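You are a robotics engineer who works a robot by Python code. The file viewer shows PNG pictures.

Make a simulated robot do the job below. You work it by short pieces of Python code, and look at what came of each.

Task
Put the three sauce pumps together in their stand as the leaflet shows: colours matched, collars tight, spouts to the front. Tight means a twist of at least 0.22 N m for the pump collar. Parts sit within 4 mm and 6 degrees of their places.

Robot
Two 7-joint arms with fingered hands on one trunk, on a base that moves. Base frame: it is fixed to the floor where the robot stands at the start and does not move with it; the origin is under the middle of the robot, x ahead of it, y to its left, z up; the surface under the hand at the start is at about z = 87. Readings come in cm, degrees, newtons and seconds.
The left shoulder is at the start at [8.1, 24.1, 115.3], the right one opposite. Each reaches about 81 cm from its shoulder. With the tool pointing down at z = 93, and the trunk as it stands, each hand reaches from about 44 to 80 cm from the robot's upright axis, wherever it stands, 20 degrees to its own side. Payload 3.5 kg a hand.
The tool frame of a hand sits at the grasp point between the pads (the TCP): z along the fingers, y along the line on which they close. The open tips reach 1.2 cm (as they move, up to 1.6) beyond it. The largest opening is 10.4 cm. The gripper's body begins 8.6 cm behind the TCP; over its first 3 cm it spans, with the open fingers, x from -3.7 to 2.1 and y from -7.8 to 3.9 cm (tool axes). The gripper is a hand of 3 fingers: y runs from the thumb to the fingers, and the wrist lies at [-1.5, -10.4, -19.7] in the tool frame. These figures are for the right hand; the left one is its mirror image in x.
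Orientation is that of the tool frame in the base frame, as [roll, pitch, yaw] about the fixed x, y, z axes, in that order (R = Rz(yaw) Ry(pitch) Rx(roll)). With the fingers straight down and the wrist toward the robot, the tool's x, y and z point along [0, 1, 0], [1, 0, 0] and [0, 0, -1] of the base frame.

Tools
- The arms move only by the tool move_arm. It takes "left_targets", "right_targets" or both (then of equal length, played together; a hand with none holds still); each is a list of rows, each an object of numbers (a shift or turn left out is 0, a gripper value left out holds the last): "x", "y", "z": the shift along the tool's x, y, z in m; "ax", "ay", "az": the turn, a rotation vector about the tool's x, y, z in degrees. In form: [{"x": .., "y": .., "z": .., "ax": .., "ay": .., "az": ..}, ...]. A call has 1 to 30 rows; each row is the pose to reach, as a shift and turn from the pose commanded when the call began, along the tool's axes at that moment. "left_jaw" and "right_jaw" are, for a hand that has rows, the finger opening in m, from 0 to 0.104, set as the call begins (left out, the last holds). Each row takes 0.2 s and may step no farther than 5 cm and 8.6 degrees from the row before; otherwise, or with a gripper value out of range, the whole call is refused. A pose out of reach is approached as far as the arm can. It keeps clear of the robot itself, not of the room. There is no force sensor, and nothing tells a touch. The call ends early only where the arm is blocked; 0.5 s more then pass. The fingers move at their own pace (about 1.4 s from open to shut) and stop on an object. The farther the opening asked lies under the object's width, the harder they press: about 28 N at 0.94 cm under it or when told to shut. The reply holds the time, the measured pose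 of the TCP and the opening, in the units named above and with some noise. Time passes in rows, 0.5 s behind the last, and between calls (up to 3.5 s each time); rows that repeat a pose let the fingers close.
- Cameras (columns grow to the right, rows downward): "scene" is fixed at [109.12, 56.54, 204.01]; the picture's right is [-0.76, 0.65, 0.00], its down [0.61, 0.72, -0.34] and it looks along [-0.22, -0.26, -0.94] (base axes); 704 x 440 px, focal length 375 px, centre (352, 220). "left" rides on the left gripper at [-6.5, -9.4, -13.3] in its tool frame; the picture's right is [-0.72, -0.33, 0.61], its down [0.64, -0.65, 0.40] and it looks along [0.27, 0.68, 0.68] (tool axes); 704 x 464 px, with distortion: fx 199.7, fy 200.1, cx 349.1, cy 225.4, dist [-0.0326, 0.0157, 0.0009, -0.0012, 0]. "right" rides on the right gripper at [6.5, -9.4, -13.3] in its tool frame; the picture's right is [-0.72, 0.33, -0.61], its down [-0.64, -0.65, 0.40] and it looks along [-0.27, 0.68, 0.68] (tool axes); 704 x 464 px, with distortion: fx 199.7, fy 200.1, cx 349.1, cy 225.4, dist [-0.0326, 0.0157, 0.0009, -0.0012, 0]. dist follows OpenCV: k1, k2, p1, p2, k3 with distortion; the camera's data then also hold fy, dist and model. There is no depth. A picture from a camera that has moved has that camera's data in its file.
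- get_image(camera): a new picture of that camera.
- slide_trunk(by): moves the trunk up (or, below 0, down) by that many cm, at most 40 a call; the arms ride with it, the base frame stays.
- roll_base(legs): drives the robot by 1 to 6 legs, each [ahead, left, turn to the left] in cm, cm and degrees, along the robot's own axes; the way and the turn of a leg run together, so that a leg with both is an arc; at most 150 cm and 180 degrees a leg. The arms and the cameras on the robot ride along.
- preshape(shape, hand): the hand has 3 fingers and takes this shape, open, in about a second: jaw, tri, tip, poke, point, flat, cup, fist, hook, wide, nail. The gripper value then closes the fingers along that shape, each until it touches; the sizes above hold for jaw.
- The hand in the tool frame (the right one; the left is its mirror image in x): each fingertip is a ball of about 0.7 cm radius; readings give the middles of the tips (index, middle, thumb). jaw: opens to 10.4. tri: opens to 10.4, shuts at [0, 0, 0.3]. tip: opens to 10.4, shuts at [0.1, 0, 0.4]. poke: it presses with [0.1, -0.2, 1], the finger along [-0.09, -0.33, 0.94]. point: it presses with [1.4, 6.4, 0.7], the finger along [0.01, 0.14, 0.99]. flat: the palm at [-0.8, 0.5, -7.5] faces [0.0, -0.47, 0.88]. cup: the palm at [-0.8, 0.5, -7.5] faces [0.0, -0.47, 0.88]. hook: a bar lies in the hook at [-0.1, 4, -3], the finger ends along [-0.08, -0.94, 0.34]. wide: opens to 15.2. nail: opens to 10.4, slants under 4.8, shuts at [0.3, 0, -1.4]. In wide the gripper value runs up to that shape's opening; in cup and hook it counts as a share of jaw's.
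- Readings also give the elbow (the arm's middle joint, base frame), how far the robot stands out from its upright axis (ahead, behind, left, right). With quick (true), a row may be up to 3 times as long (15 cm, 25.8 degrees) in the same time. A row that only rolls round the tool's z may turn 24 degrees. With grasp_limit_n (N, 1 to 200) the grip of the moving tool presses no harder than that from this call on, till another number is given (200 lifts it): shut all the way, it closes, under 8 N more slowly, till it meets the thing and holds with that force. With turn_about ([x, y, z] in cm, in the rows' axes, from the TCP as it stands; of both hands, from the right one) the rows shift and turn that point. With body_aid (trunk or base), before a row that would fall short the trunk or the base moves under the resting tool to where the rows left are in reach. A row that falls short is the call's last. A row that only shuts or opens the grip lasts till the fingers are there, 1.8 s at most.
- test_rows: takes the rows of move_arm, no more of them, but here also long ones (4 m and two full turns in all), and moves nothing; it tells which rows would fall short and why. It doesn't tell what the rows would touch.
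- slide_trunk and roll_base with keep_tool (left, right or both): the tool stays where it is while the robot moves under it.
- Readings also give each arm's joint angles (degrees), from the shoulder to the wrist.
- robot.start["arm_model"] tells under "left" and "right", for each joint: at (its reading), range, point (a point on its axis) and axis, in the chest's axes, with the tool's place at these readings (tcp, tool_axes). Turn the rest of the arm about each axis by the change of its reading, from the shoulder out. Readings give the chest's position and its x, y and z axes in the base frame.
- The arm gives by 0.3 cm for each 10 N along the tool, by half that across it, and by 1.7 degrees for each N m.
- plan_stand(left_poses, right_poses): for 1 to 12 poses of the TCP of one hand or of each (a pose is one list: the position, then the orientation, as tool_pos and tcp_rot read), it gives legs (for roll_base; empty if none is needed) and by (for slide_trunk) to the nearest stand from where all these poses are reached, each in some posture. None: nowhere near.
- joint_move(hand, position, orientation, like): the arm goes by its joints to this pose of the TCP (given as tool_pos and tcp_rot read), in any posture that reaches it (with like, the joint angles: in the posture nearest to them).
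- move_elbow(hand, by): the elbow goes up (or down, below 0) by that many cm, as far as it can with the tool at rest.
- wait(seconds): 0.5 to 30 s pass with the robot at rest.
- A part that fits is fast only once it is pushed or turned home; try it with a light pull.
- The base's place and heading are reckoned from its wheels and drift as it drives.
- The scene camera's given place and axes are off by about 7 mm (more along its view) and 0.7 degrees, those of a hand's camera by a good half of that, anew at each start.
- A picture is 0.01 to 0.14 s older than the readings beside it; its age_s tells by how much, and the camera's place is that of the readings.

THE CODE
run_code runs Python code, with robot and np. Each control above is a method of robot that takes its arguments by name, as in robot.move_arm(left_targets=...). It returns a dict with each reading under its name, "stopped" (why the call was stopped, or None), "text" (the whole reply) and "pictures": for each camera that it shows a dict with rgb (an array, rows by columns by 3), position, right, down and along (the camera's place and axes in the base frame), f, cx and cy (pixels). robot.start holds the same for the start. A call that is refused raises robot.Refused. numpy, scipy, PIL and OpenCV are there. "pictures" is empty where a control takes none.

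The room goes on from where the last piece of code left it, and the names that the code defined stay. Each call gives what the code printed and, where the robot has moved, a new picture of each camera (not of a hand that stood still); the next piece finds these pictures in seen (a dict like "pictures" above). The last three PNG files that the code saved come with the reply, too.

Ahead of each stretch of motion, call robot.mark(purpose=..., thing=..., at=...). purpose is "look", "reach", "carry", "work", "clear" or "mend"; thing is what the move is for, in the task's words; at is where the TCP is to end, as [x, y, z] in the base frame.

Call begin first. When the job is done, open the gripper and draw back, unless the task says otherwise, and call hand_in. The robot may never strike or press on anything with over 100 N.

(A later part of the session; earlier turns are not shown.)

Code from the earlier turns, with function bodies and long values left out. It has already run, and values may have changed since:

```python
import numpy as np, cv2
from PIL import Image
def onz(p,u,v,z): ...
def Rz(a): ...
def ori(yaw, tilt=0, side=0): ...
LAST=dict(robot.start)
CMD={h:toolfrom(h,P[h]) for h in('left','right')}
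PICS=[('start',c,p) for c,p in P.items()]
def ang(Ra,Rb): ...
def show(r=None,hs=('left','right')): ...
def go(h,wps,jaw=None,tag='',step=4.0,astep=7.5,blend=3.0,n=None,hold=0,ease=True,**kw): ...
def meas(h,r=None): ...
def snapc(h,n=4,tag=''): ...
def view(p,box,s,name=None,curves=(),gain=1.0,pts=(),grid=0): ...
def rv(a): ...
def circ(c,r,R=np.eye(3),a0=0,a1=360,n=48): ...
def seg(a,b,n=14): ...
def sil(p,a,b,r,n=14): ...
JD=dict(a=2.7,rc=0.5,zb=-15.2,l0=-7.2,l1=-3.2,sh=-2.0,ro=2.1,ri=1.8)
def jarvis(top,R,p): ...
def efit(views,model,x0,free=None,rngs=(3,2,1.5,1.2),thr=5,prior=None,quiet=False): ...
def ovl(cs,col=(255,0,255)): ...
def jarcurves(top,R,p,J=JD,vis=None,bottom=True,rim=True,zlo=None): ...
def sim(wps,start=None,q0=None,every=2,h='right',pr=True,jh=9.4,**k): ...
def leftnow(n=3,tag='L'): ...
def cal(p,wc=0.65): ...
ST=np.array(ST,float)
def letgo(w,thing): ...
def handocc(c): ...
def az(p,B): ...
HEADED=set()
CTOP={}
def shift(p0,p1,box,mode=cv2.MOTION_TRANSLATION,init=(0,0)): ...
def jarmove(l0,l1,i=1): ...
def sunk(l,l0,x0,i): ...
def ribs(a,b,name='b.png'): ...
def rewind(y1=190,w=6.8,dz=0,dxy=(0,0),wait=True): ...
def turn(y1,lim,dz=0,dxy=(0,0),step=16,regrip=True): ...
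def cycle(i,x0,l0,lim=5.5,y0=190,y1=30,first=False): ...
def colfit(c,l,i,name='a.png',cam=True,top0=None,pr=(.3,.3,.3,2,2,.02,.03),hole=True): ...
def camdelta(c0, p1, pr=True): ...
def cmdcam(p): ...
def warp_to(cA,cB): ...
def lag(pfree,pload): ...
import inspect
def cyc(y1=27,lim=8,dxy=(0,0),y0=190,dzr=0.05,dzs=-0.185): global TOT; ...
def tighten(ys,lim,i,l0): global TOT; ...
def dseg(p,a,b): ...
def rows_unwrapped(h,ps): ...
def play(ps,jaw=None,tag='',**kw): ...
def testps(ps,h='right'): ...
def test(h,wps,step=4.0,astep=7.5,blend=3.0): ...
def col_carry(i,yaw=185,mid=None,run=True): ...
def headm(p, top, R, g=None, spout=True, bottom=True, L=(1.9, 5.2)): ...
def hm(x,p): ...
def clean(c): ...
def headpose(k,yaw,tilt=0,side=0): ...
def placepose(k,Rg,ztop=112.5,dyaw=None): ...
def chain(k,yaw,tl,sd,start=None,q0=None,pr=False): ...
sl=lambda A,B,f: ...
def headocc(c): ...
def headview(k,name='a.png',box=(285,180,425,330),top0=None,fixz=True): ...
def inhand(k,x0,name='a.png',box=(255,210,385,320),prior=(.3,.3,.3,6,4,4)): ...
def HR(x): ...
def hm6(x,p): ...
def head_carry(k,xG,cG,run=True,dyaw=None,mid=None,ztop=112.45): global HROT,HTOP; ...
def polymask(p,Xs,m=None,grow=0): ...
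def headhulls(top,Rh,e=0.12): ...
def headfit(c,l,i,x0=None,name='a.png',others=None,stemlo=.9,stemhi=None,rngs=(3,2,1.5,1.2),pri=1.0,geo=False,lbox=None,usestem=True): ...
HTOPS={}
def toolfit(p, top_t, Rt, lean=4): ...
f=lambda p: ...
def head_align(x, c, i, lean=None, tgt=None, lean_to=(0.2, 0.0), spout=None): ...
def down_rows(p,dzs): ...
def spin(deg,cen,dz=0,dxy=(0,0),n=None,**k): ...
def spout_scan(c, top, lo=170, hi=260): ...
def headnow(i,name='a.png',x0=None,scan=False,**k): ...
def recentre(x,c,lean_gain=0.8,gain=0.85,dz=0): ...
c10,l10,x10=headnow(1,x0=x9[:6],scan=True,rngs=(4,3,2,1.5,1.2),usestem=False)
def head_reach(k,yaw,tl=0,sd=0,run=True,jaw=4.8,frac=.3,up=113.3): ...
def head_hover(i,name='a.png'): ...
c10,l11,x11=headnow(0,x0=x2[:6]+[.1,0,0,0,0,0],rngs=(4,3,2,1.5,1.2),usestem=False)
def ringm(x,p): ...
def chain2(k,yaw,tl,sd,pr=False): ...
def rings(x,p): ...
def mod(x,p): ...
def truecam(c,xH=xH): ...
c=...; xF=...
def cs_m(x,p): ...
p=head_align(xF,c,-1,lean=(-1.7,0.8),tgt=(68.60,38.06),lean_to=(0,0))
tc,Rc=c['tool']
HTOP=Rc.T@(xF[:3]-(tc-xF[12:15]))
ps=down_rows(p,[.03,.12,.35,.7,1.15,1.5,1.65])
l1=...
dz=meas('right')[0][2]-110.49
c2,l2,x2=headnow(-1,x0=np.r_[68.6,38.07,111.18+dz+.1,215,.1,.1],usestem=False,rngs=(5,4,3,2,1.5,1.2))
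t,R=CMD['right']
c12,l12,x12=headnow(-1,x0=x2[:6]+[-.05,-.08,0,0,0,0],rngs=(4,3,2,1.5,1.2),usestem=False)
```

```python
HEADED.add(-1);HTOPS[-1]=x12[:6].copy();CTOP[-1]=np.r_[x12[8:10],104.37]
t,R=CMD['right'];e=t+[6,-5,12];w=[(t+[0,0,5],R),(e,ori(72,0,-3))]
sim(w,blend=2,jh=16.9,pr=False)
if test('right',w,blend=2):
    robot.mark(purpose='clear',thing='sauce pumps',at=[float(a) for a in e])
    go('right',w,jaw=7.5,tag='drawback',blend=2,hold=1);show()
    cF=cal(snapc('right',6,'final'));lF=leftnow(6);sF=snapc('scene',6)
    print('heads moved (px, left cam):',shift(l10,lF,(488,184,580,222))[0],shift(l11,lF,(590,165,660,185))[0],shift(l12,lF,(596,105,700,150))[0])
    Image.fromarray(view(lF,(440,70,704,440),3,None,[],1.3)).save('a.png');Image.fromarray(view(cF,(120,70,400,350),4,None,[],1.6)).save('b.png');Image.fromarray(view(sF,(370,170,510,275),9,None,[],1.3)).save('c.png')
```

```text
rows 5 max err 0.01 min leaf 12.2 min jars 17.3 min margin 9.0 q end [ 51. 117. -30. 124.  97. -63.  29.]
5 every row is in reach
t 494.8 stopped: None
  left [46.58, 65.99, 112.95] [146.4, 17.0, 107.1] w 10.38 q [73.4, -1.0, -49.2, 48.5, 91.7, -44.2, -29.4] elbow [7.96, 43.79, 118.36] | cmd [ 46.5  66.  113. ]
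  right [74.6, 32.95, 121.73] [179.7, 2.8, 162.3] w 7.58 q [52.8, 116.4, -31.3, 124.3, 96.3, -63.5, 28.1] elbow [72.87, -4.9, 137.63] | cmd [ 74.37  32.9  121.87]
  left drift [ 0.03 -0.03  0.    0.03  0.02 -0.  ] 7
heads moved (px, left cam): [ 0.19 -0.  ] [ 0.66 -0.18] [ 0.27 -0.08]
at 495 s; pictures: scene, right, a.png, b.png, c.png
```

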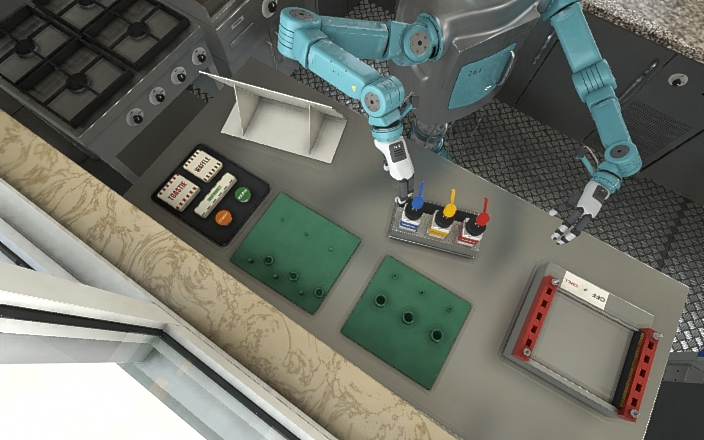

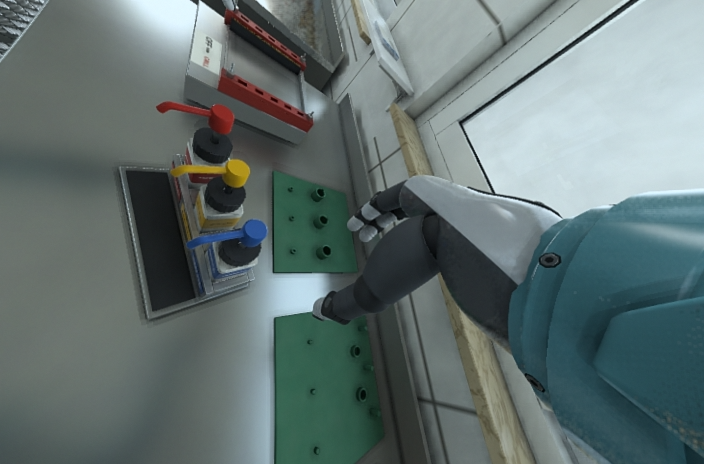

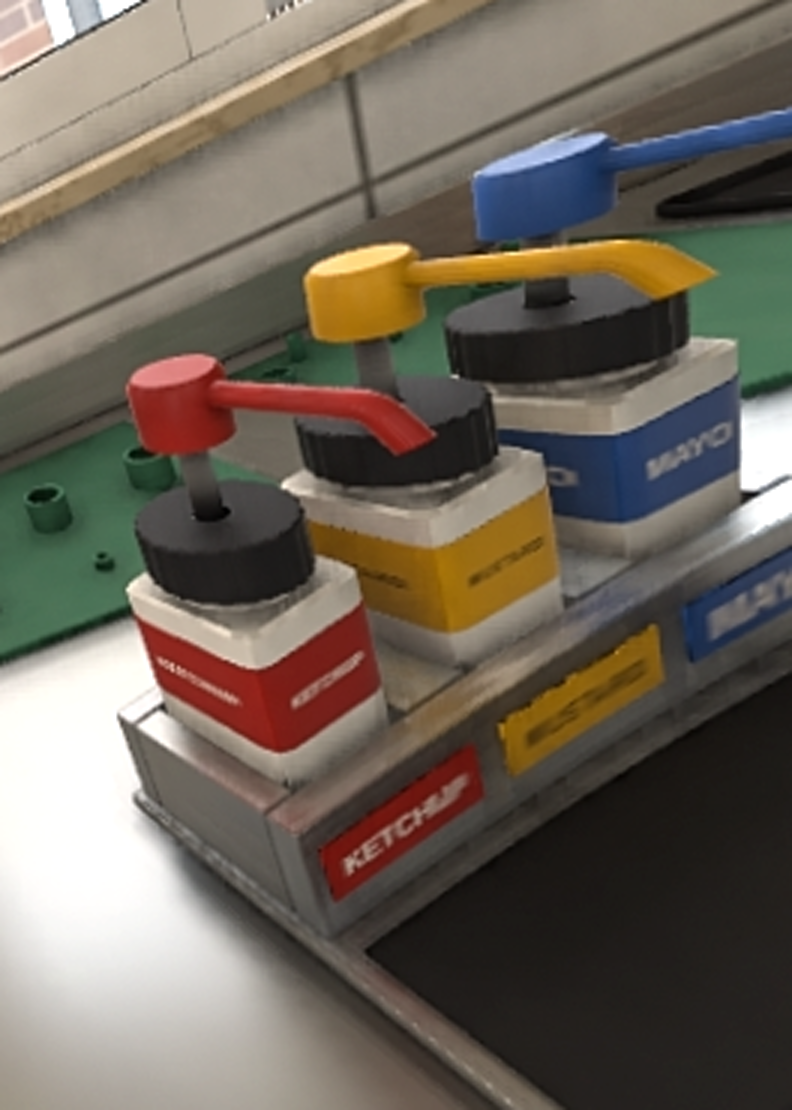

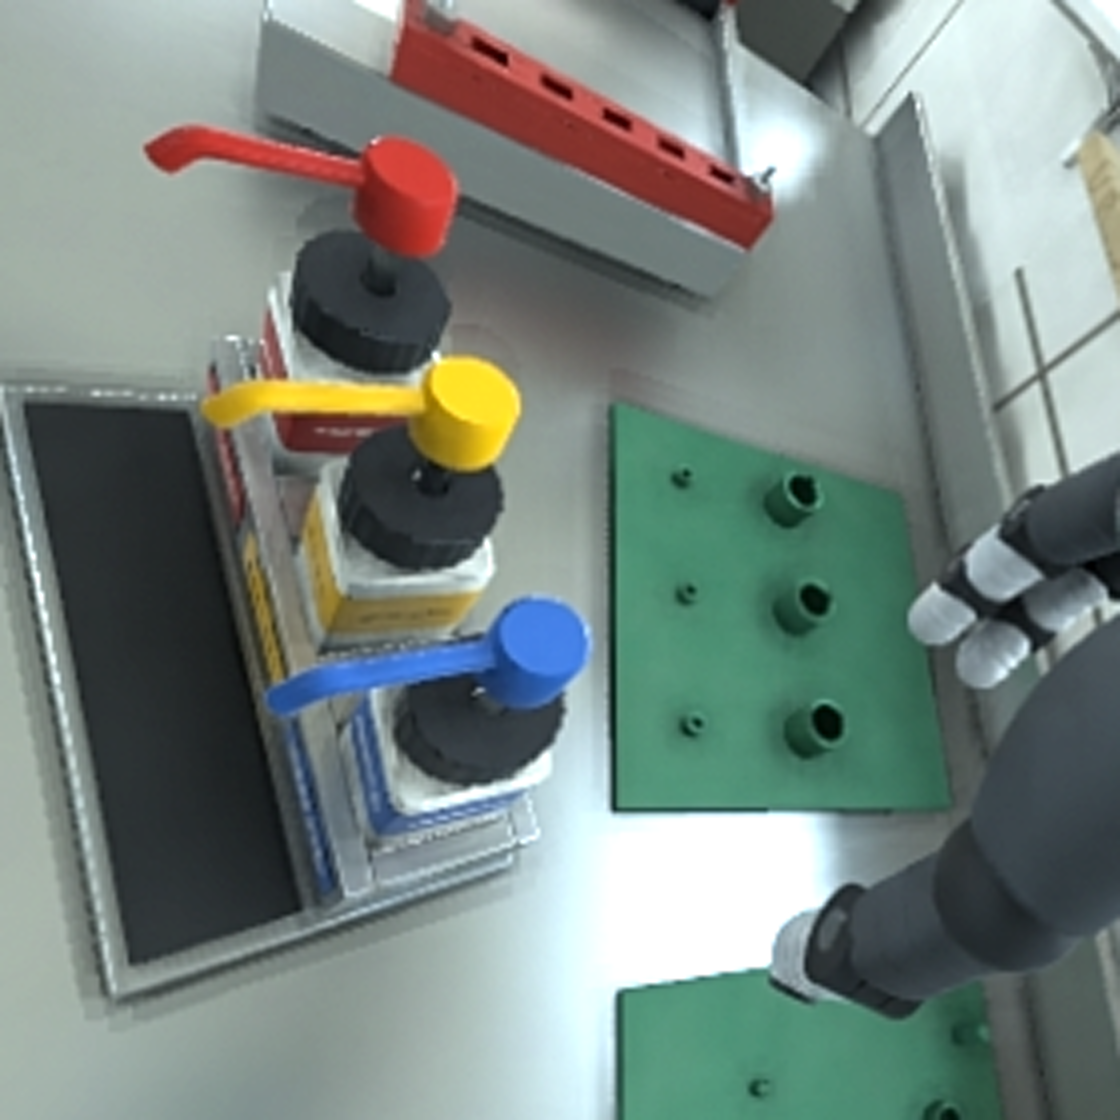

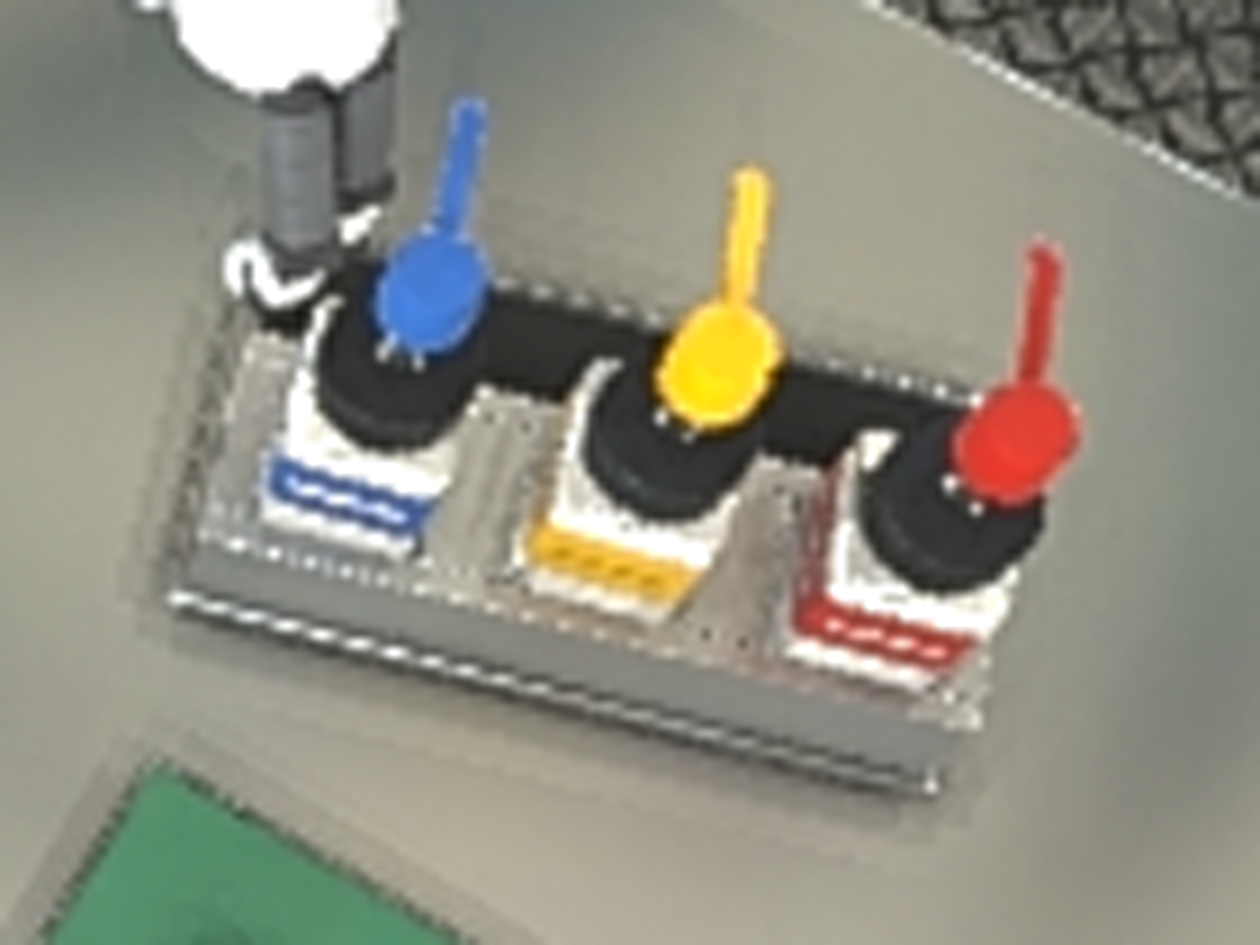

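```python
cF2=handocc(dict(cF));res={}
def allm(x,p):
    cs=[]
    for n,j in enumerate((-1,0,1)):
        h=x[6*n:6*n+6];cs+=headm(p,h[:3],HR(h),L=(2.1,5.0))
        C=np.r_[x[18+2*n:20+2*n],104.36];a=az(p,C);cs+=sil(p,C-[0,0,.3],C-[0,0,2.1],2.64,6)+[circ(C-[0,0,2.37],2.64,a0=a-70,a1=a+70,n=24)]
    if p['hand']=='right': cs=[(X-p['position'])@rv(x[27:30]).T+p['position']+x[24:27] for X in cs]
    return cs
x0=np.r_[np.concatenate([HTOPS[j] for j in(-1,0,1)]),np.concatenate([CTOP[j][:2] for j in(-1,0,1)]),np.zeros(6)]
x=efit([cF2,{k:v for k,v in lF.items() if k!='occ'}],allm,x0,rngs=(4,3,2,1.5,1.2),prior=np.r_[[.2,.2,.2,4,2,2]*3,[.1]*6,.3,.3,.3,.2,.2,.2],quiet=True)
C=x[18:24].reshape(3,2);rowaz=np.degrees(np.arctan2(*(C[2]-C[0])[::-1]));print('row heading',rowaz.round(1),'front',(rowaz+90).round(1),'collar gaps',np.linalg.norm(np.diff(C,axis=0),axis=1))
for n,nm in enumerate(('blue','yellow','red')): h=x[6*n:6*n+6];print(nm,'top',h[:3].round(2),'off axis',(h[:2]-C[n]).round(2),'spout',h[3].round(1),'lean',h[4:].round(1))
# jars' turn: top edge of the colour band on the front face, in the left picture
for nm,j,pts in(('red',1,[(526.3,292.6),(562.5,269.3)]),('yellow',0,[(583.0,252.5),(622.5,231.5)]),('blue',-1,[(644.5,214.5),(686.0,195.0)])):
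    def jm(y,p):
        R=Rz(y[2]);c=np.r_[y[:2],0];hw=y[4];return [seg(c+R@[hw,-2,z],c+R@[hw,2,z],14) for z in(y[3],y[3]-y[5])]+([seg(c+R@[-1.8,-hw,z],c+R@[2,-hw,z],14) for z in(y[3],y[3]-y[5])] if j==1 else [])
    P=[onz(lF,*u,100.0) for u in pts];print(nm,'band edge heading',np.degrees(np.arctan2(*(P[0]-P[1])[1::-1])).round(1))
S0=PICS[0][2]['rgb'].astype(float);S1=sF['rgb'].astype(float)
Image.fromarray(np.vstack([np.hstack([S0,S1]),np.hstack([np.clip(np.abs(S0-S1)*3,0,255),np.zeros_like(S0)])]).astype(np.uint8)).save('a.png')
Image.fromarray(np.hstack([view(cF2,(140,85,290,290),4,None,ovl(allm(x,cF2),(255,255,255)),1.6),view(lF,(470,100,704,305),4,None,ovl(allm(x,lF),(255,255,255)),1.3)])).save('b.png')
```

```text
row heading 125.1 front 215.1 collar gaps [8.99 9.12]
blue top [ 68.33  38.06 110.7 ] off axis [-0.17  0.07] spout 216.3 lean [-2.5  0.3]
yellow top [ 63.25  45.3  110.73] off axis [-0.04 -0.02] spout 215.6 lean [-1.7 -2. ]
red top [ 58.09  52.77 110.72] off axis [ 0.01 -0.03] spout 215.6 lean [-1.2 -1.9]
red band edge heading 123.9
yellow band edge heading 120.9
blue band edge heading 120.6
at 495 s; pictures: a.png, b.png
```

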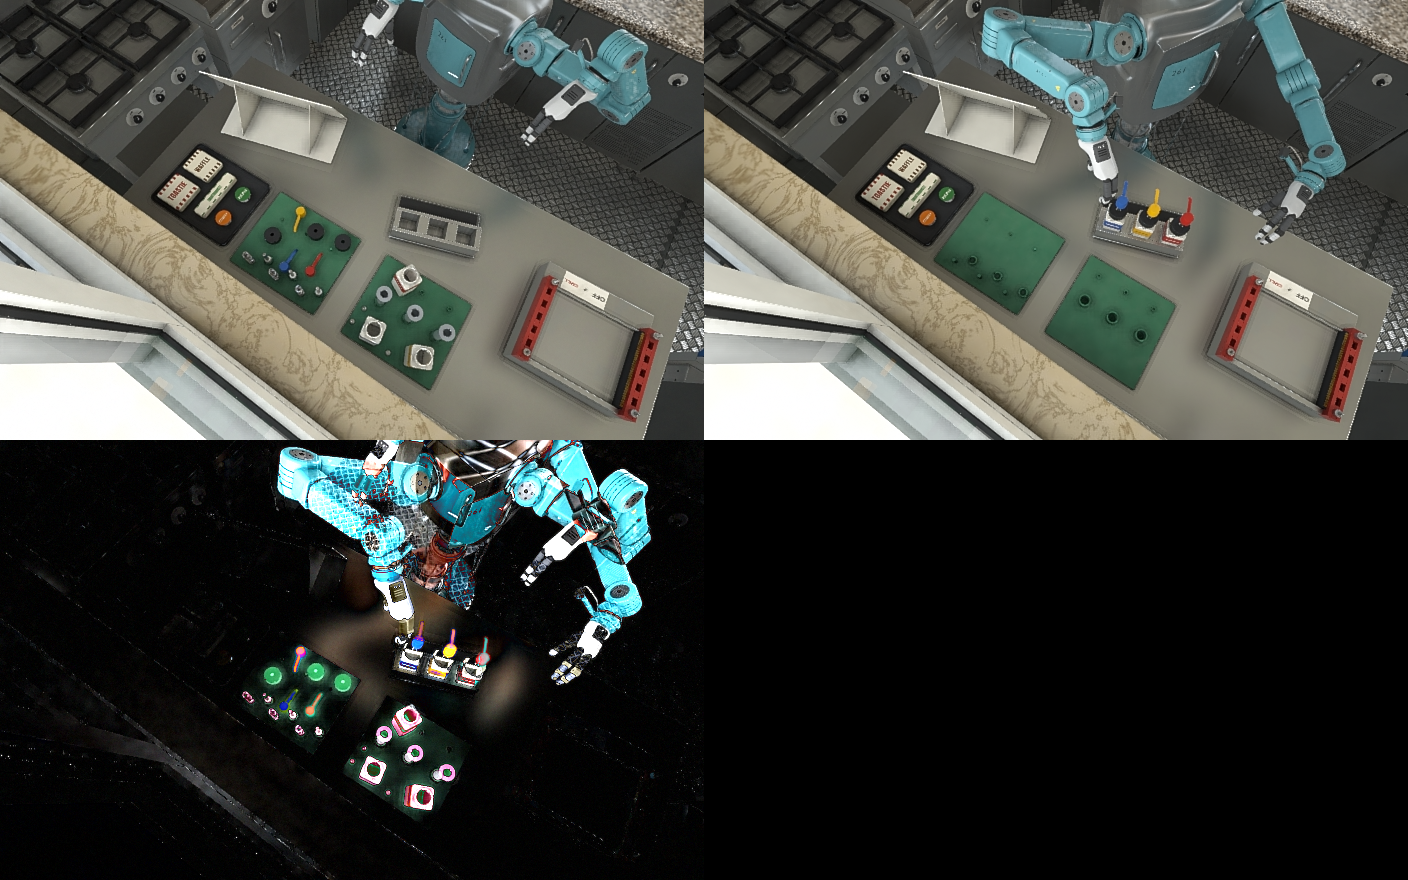

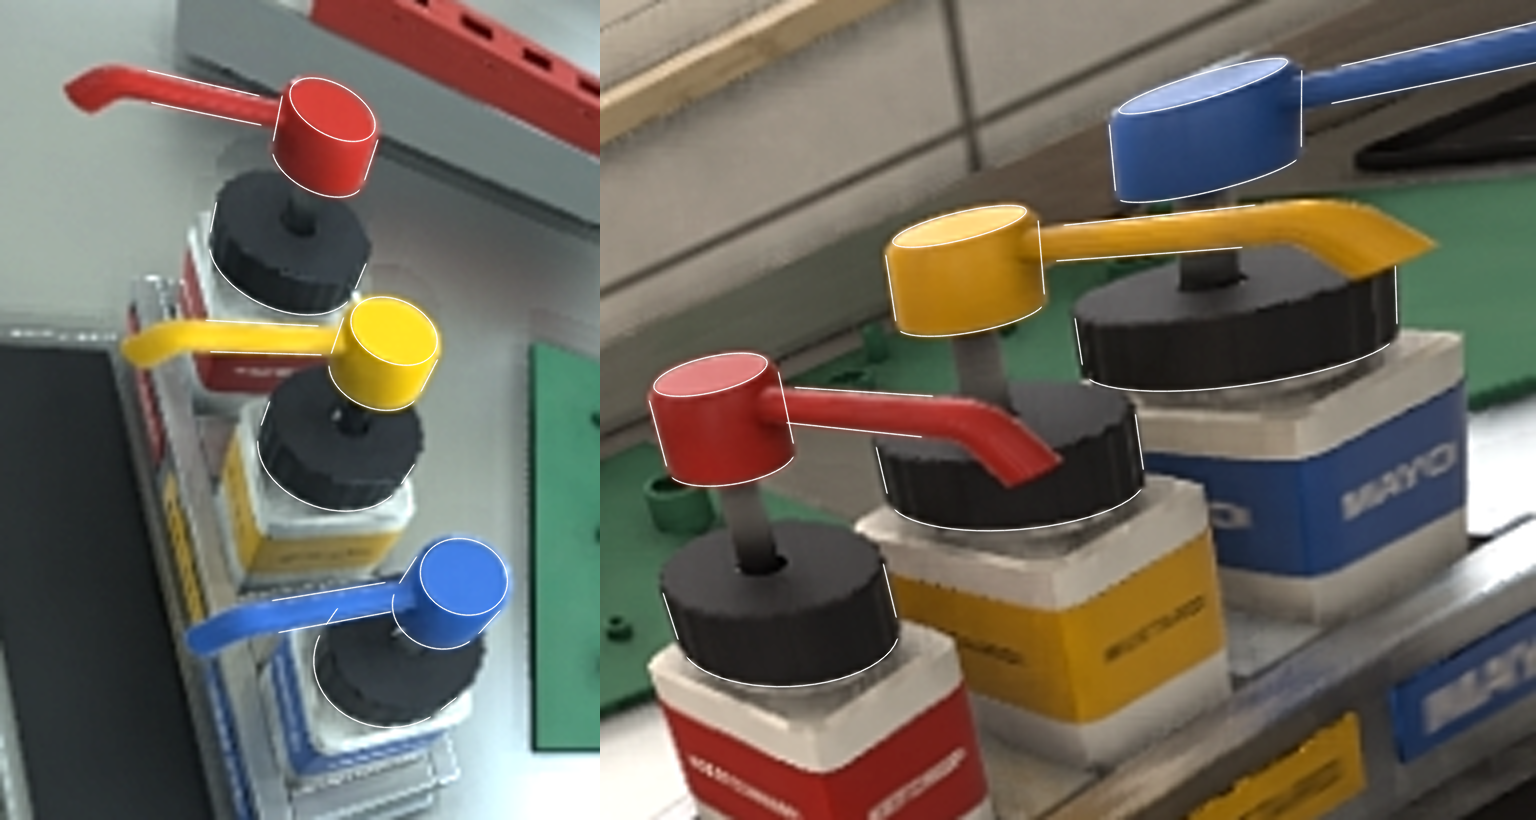

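```python
Image.fromarray(np.hstack([view(cF,(165,140,275,290),7,None,[],1.3,grid=10),view(lF,(554,175,704,325),7,None,[],1.3,grid=10)])).save('a.png')
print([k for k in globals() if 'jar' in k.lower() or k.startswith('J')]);print(ST if 'ST' in globals() else None)
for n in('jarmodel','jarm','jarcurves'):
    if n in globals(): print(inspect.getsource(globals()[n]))
```

```text
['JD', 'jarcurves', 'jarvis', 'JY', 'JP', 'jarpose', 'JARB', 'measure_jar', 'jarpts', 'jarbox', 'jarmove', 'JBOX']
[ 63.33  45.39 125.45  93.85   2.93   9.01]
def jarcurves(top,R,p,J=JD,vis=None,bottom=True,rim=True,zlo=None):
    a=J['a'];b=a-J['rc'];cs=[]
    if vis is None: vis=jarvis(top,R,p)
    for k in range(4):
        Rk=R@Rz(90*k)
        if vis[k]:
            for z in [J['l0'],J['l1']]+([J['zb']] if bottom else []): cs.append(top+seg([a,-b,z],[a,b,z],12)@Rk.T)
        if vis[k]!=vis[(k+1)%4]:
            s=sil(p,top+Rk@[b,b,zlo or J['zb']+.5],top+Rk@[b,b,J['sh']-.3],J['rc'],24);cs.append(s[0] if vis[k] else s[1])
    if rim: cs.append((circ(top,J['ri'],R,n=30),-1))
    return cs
at 495 s; pictures: a.png
```

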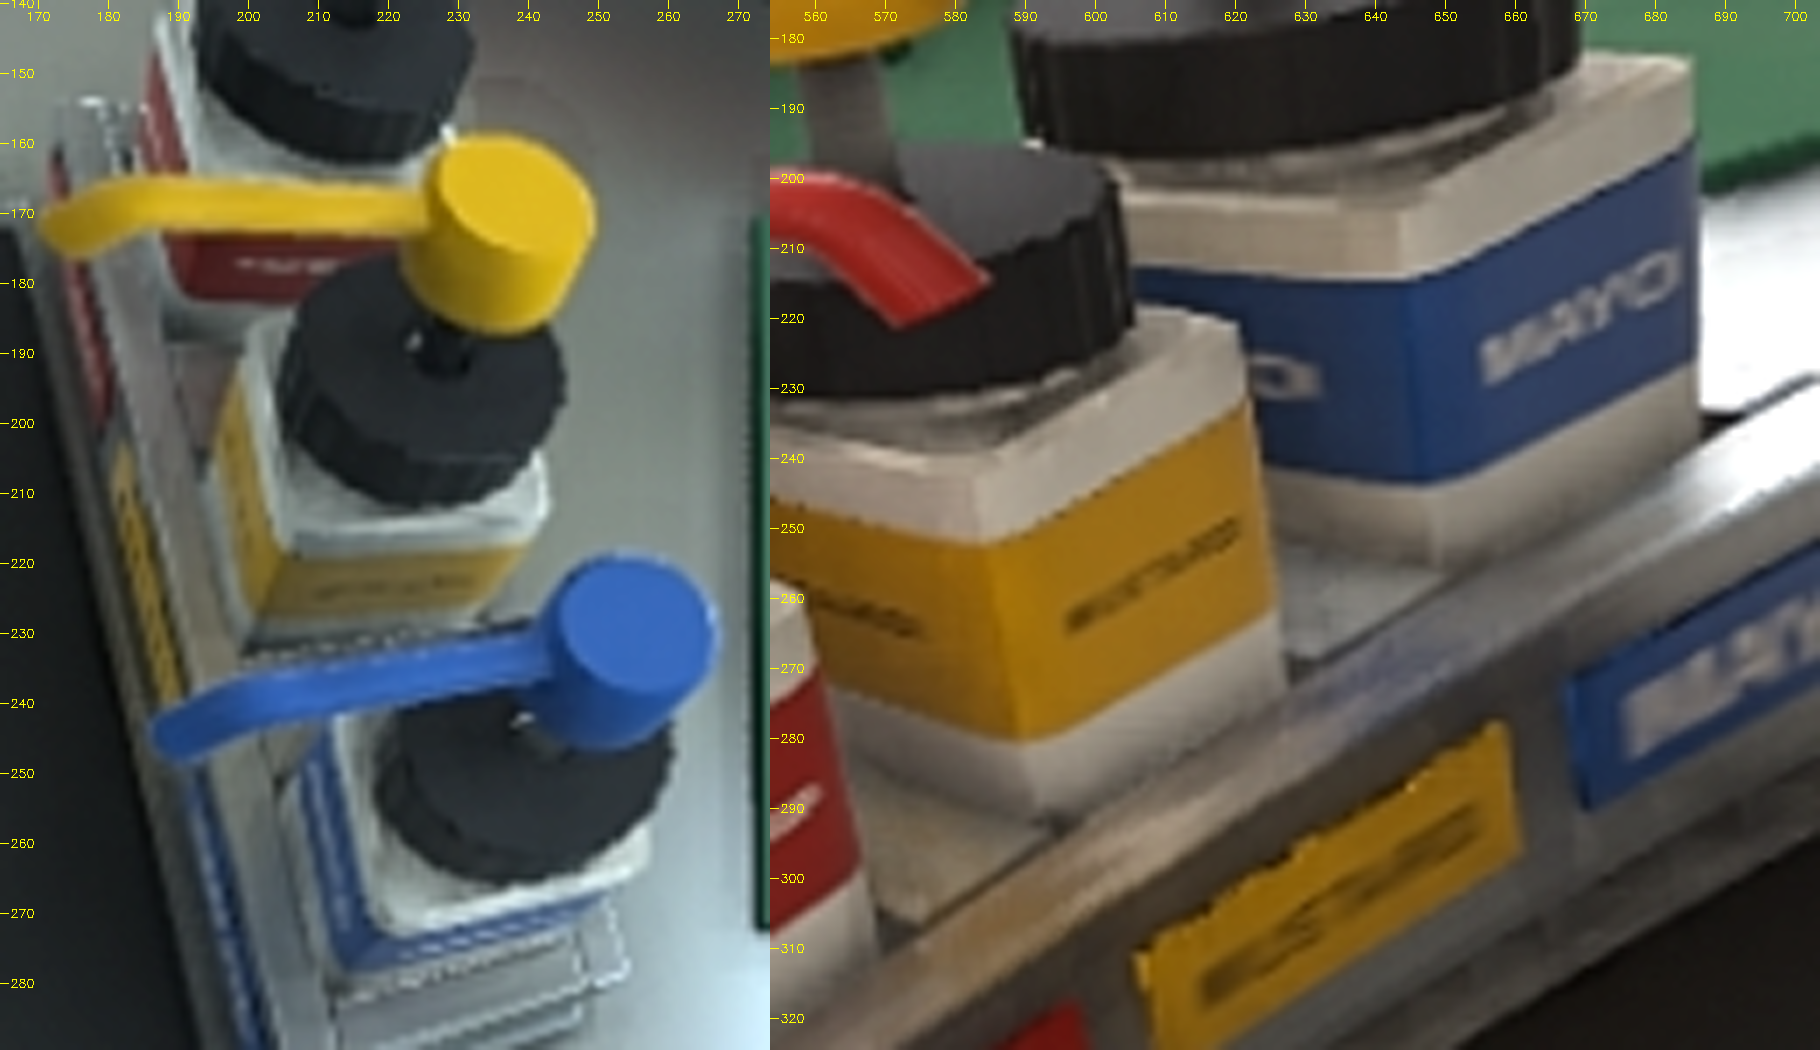

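```python
print(JD);q=dict(cF2);Di=rv(x[27:30]).T;q['position']=cF2['position']-Di@x[24:27]
for k in('right','down','along'): q[k]=Di@cF2[k]
cFc=q;lFc={k:v for k,v in lF.items() if k!='occ'};JF={};ims=[]
def body(j): 
    R=Rz(125.45);return np.vstack([np.array([[sx*2.85,sy*2.85,z] for sx in(-1,1) for sy in(-1,1) for z in(93.8,101.6)])@R.T+np.r_[CTOP[j][:2],0]])
def colh(j): return np.vstack([circ(CTOP[j],2.75),circ(CTOP[j]-[0,0,2.45],2.75)])
for j in(1,0,-1):
    vs=[]
    for p in(cFc,lFc):
        near=[k for k in(-1,0,1) if k!=j and np.linalg.norm(CTOP[k]-p['position'])<np.linalg.norm(CTOP[j]-p['position'])]
        H=[body(k) for k in near]+[colh(k) for k in near+[j]]+[h for k in(-1,0,1) for h in headhulls(HTOPS[k][:3],HR(HTOPS[k]))]
        vs.append({**p,'occ':polymask(p,H),'vis':jarvis(np.r_[CTOP[j][:2],103.04],Rz(125.45),p)})
    m=lambda y,p:jarcurves(y[:3],Rz(y[3]),p,vis=p['vis'],bottom=False,rim=False,zlo=-8.3)
    y=efit(vs,m,np.r_[CTOP[j][:2],103.04,123.5],rngs=(3,2,1.5,1.2),prior=(.3,.3,.2,10));JF[j]=y
    place=np.array(ST[:2])+j*9.01*np.array([np.cos(np.radians(125.45)),np.sin(np.radians(125.45))]);print('  jar',j,'turn %.1f'%(y[3]-125.45),'off place',(y[:2]-place).round(2))
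A=view(cFc,(165,135,275,290),6,None,ovl(sum([jarcurves(JF[j][:3],Rz(JF[j][3]),cFc,bottom=False,rim=False,zlo=-8.3) for j in JF],[])),1.3)
B=view(lFc,(474,175,704,330),6,None,ovl(sum([jarcurves(JF[j][:3],Rz(JF[j][3]),lFc,bottom=False,rim=False,zlo=-8.3) for j in JF],[])),1.3)
Image.fromarray(np.hstack([A,B])).save('a.png')
```

```text
{'a': 2.8, 'rc': 0.77, 'zb': -14.55, 'l0': -7.46, 'l1': -3.31, 'sh': -2.0, 'ro': 2.1, 'ri': 1.86}
fit [58.07, 52.82, 103.08, 125.28] n 139 mad 0.3 sd [0.03, 0.02, 0.04, 0.52]
  jar 1 turn -0.2 off place [-0.03  0.09]
fit [63.29, 45.31, 103.11, 122.36] n 161 mad 0.25 sd [0.02, 0.02, 0.02, 0.54]
  jar 0 turn -3.1 off place [-0.03 -0.08]
fit [68.48, 38.02, 103.11, 122.86] n 144 mad 0.23 sd [0.02, 0.01, 0.02, 0.48]
  jar -1 turn -2.6 off place [-0.07 -0.03]
at 495 s; pictures: none, as the robot has not moved
```

Request:
hand_in()

```text
Handed in.
```

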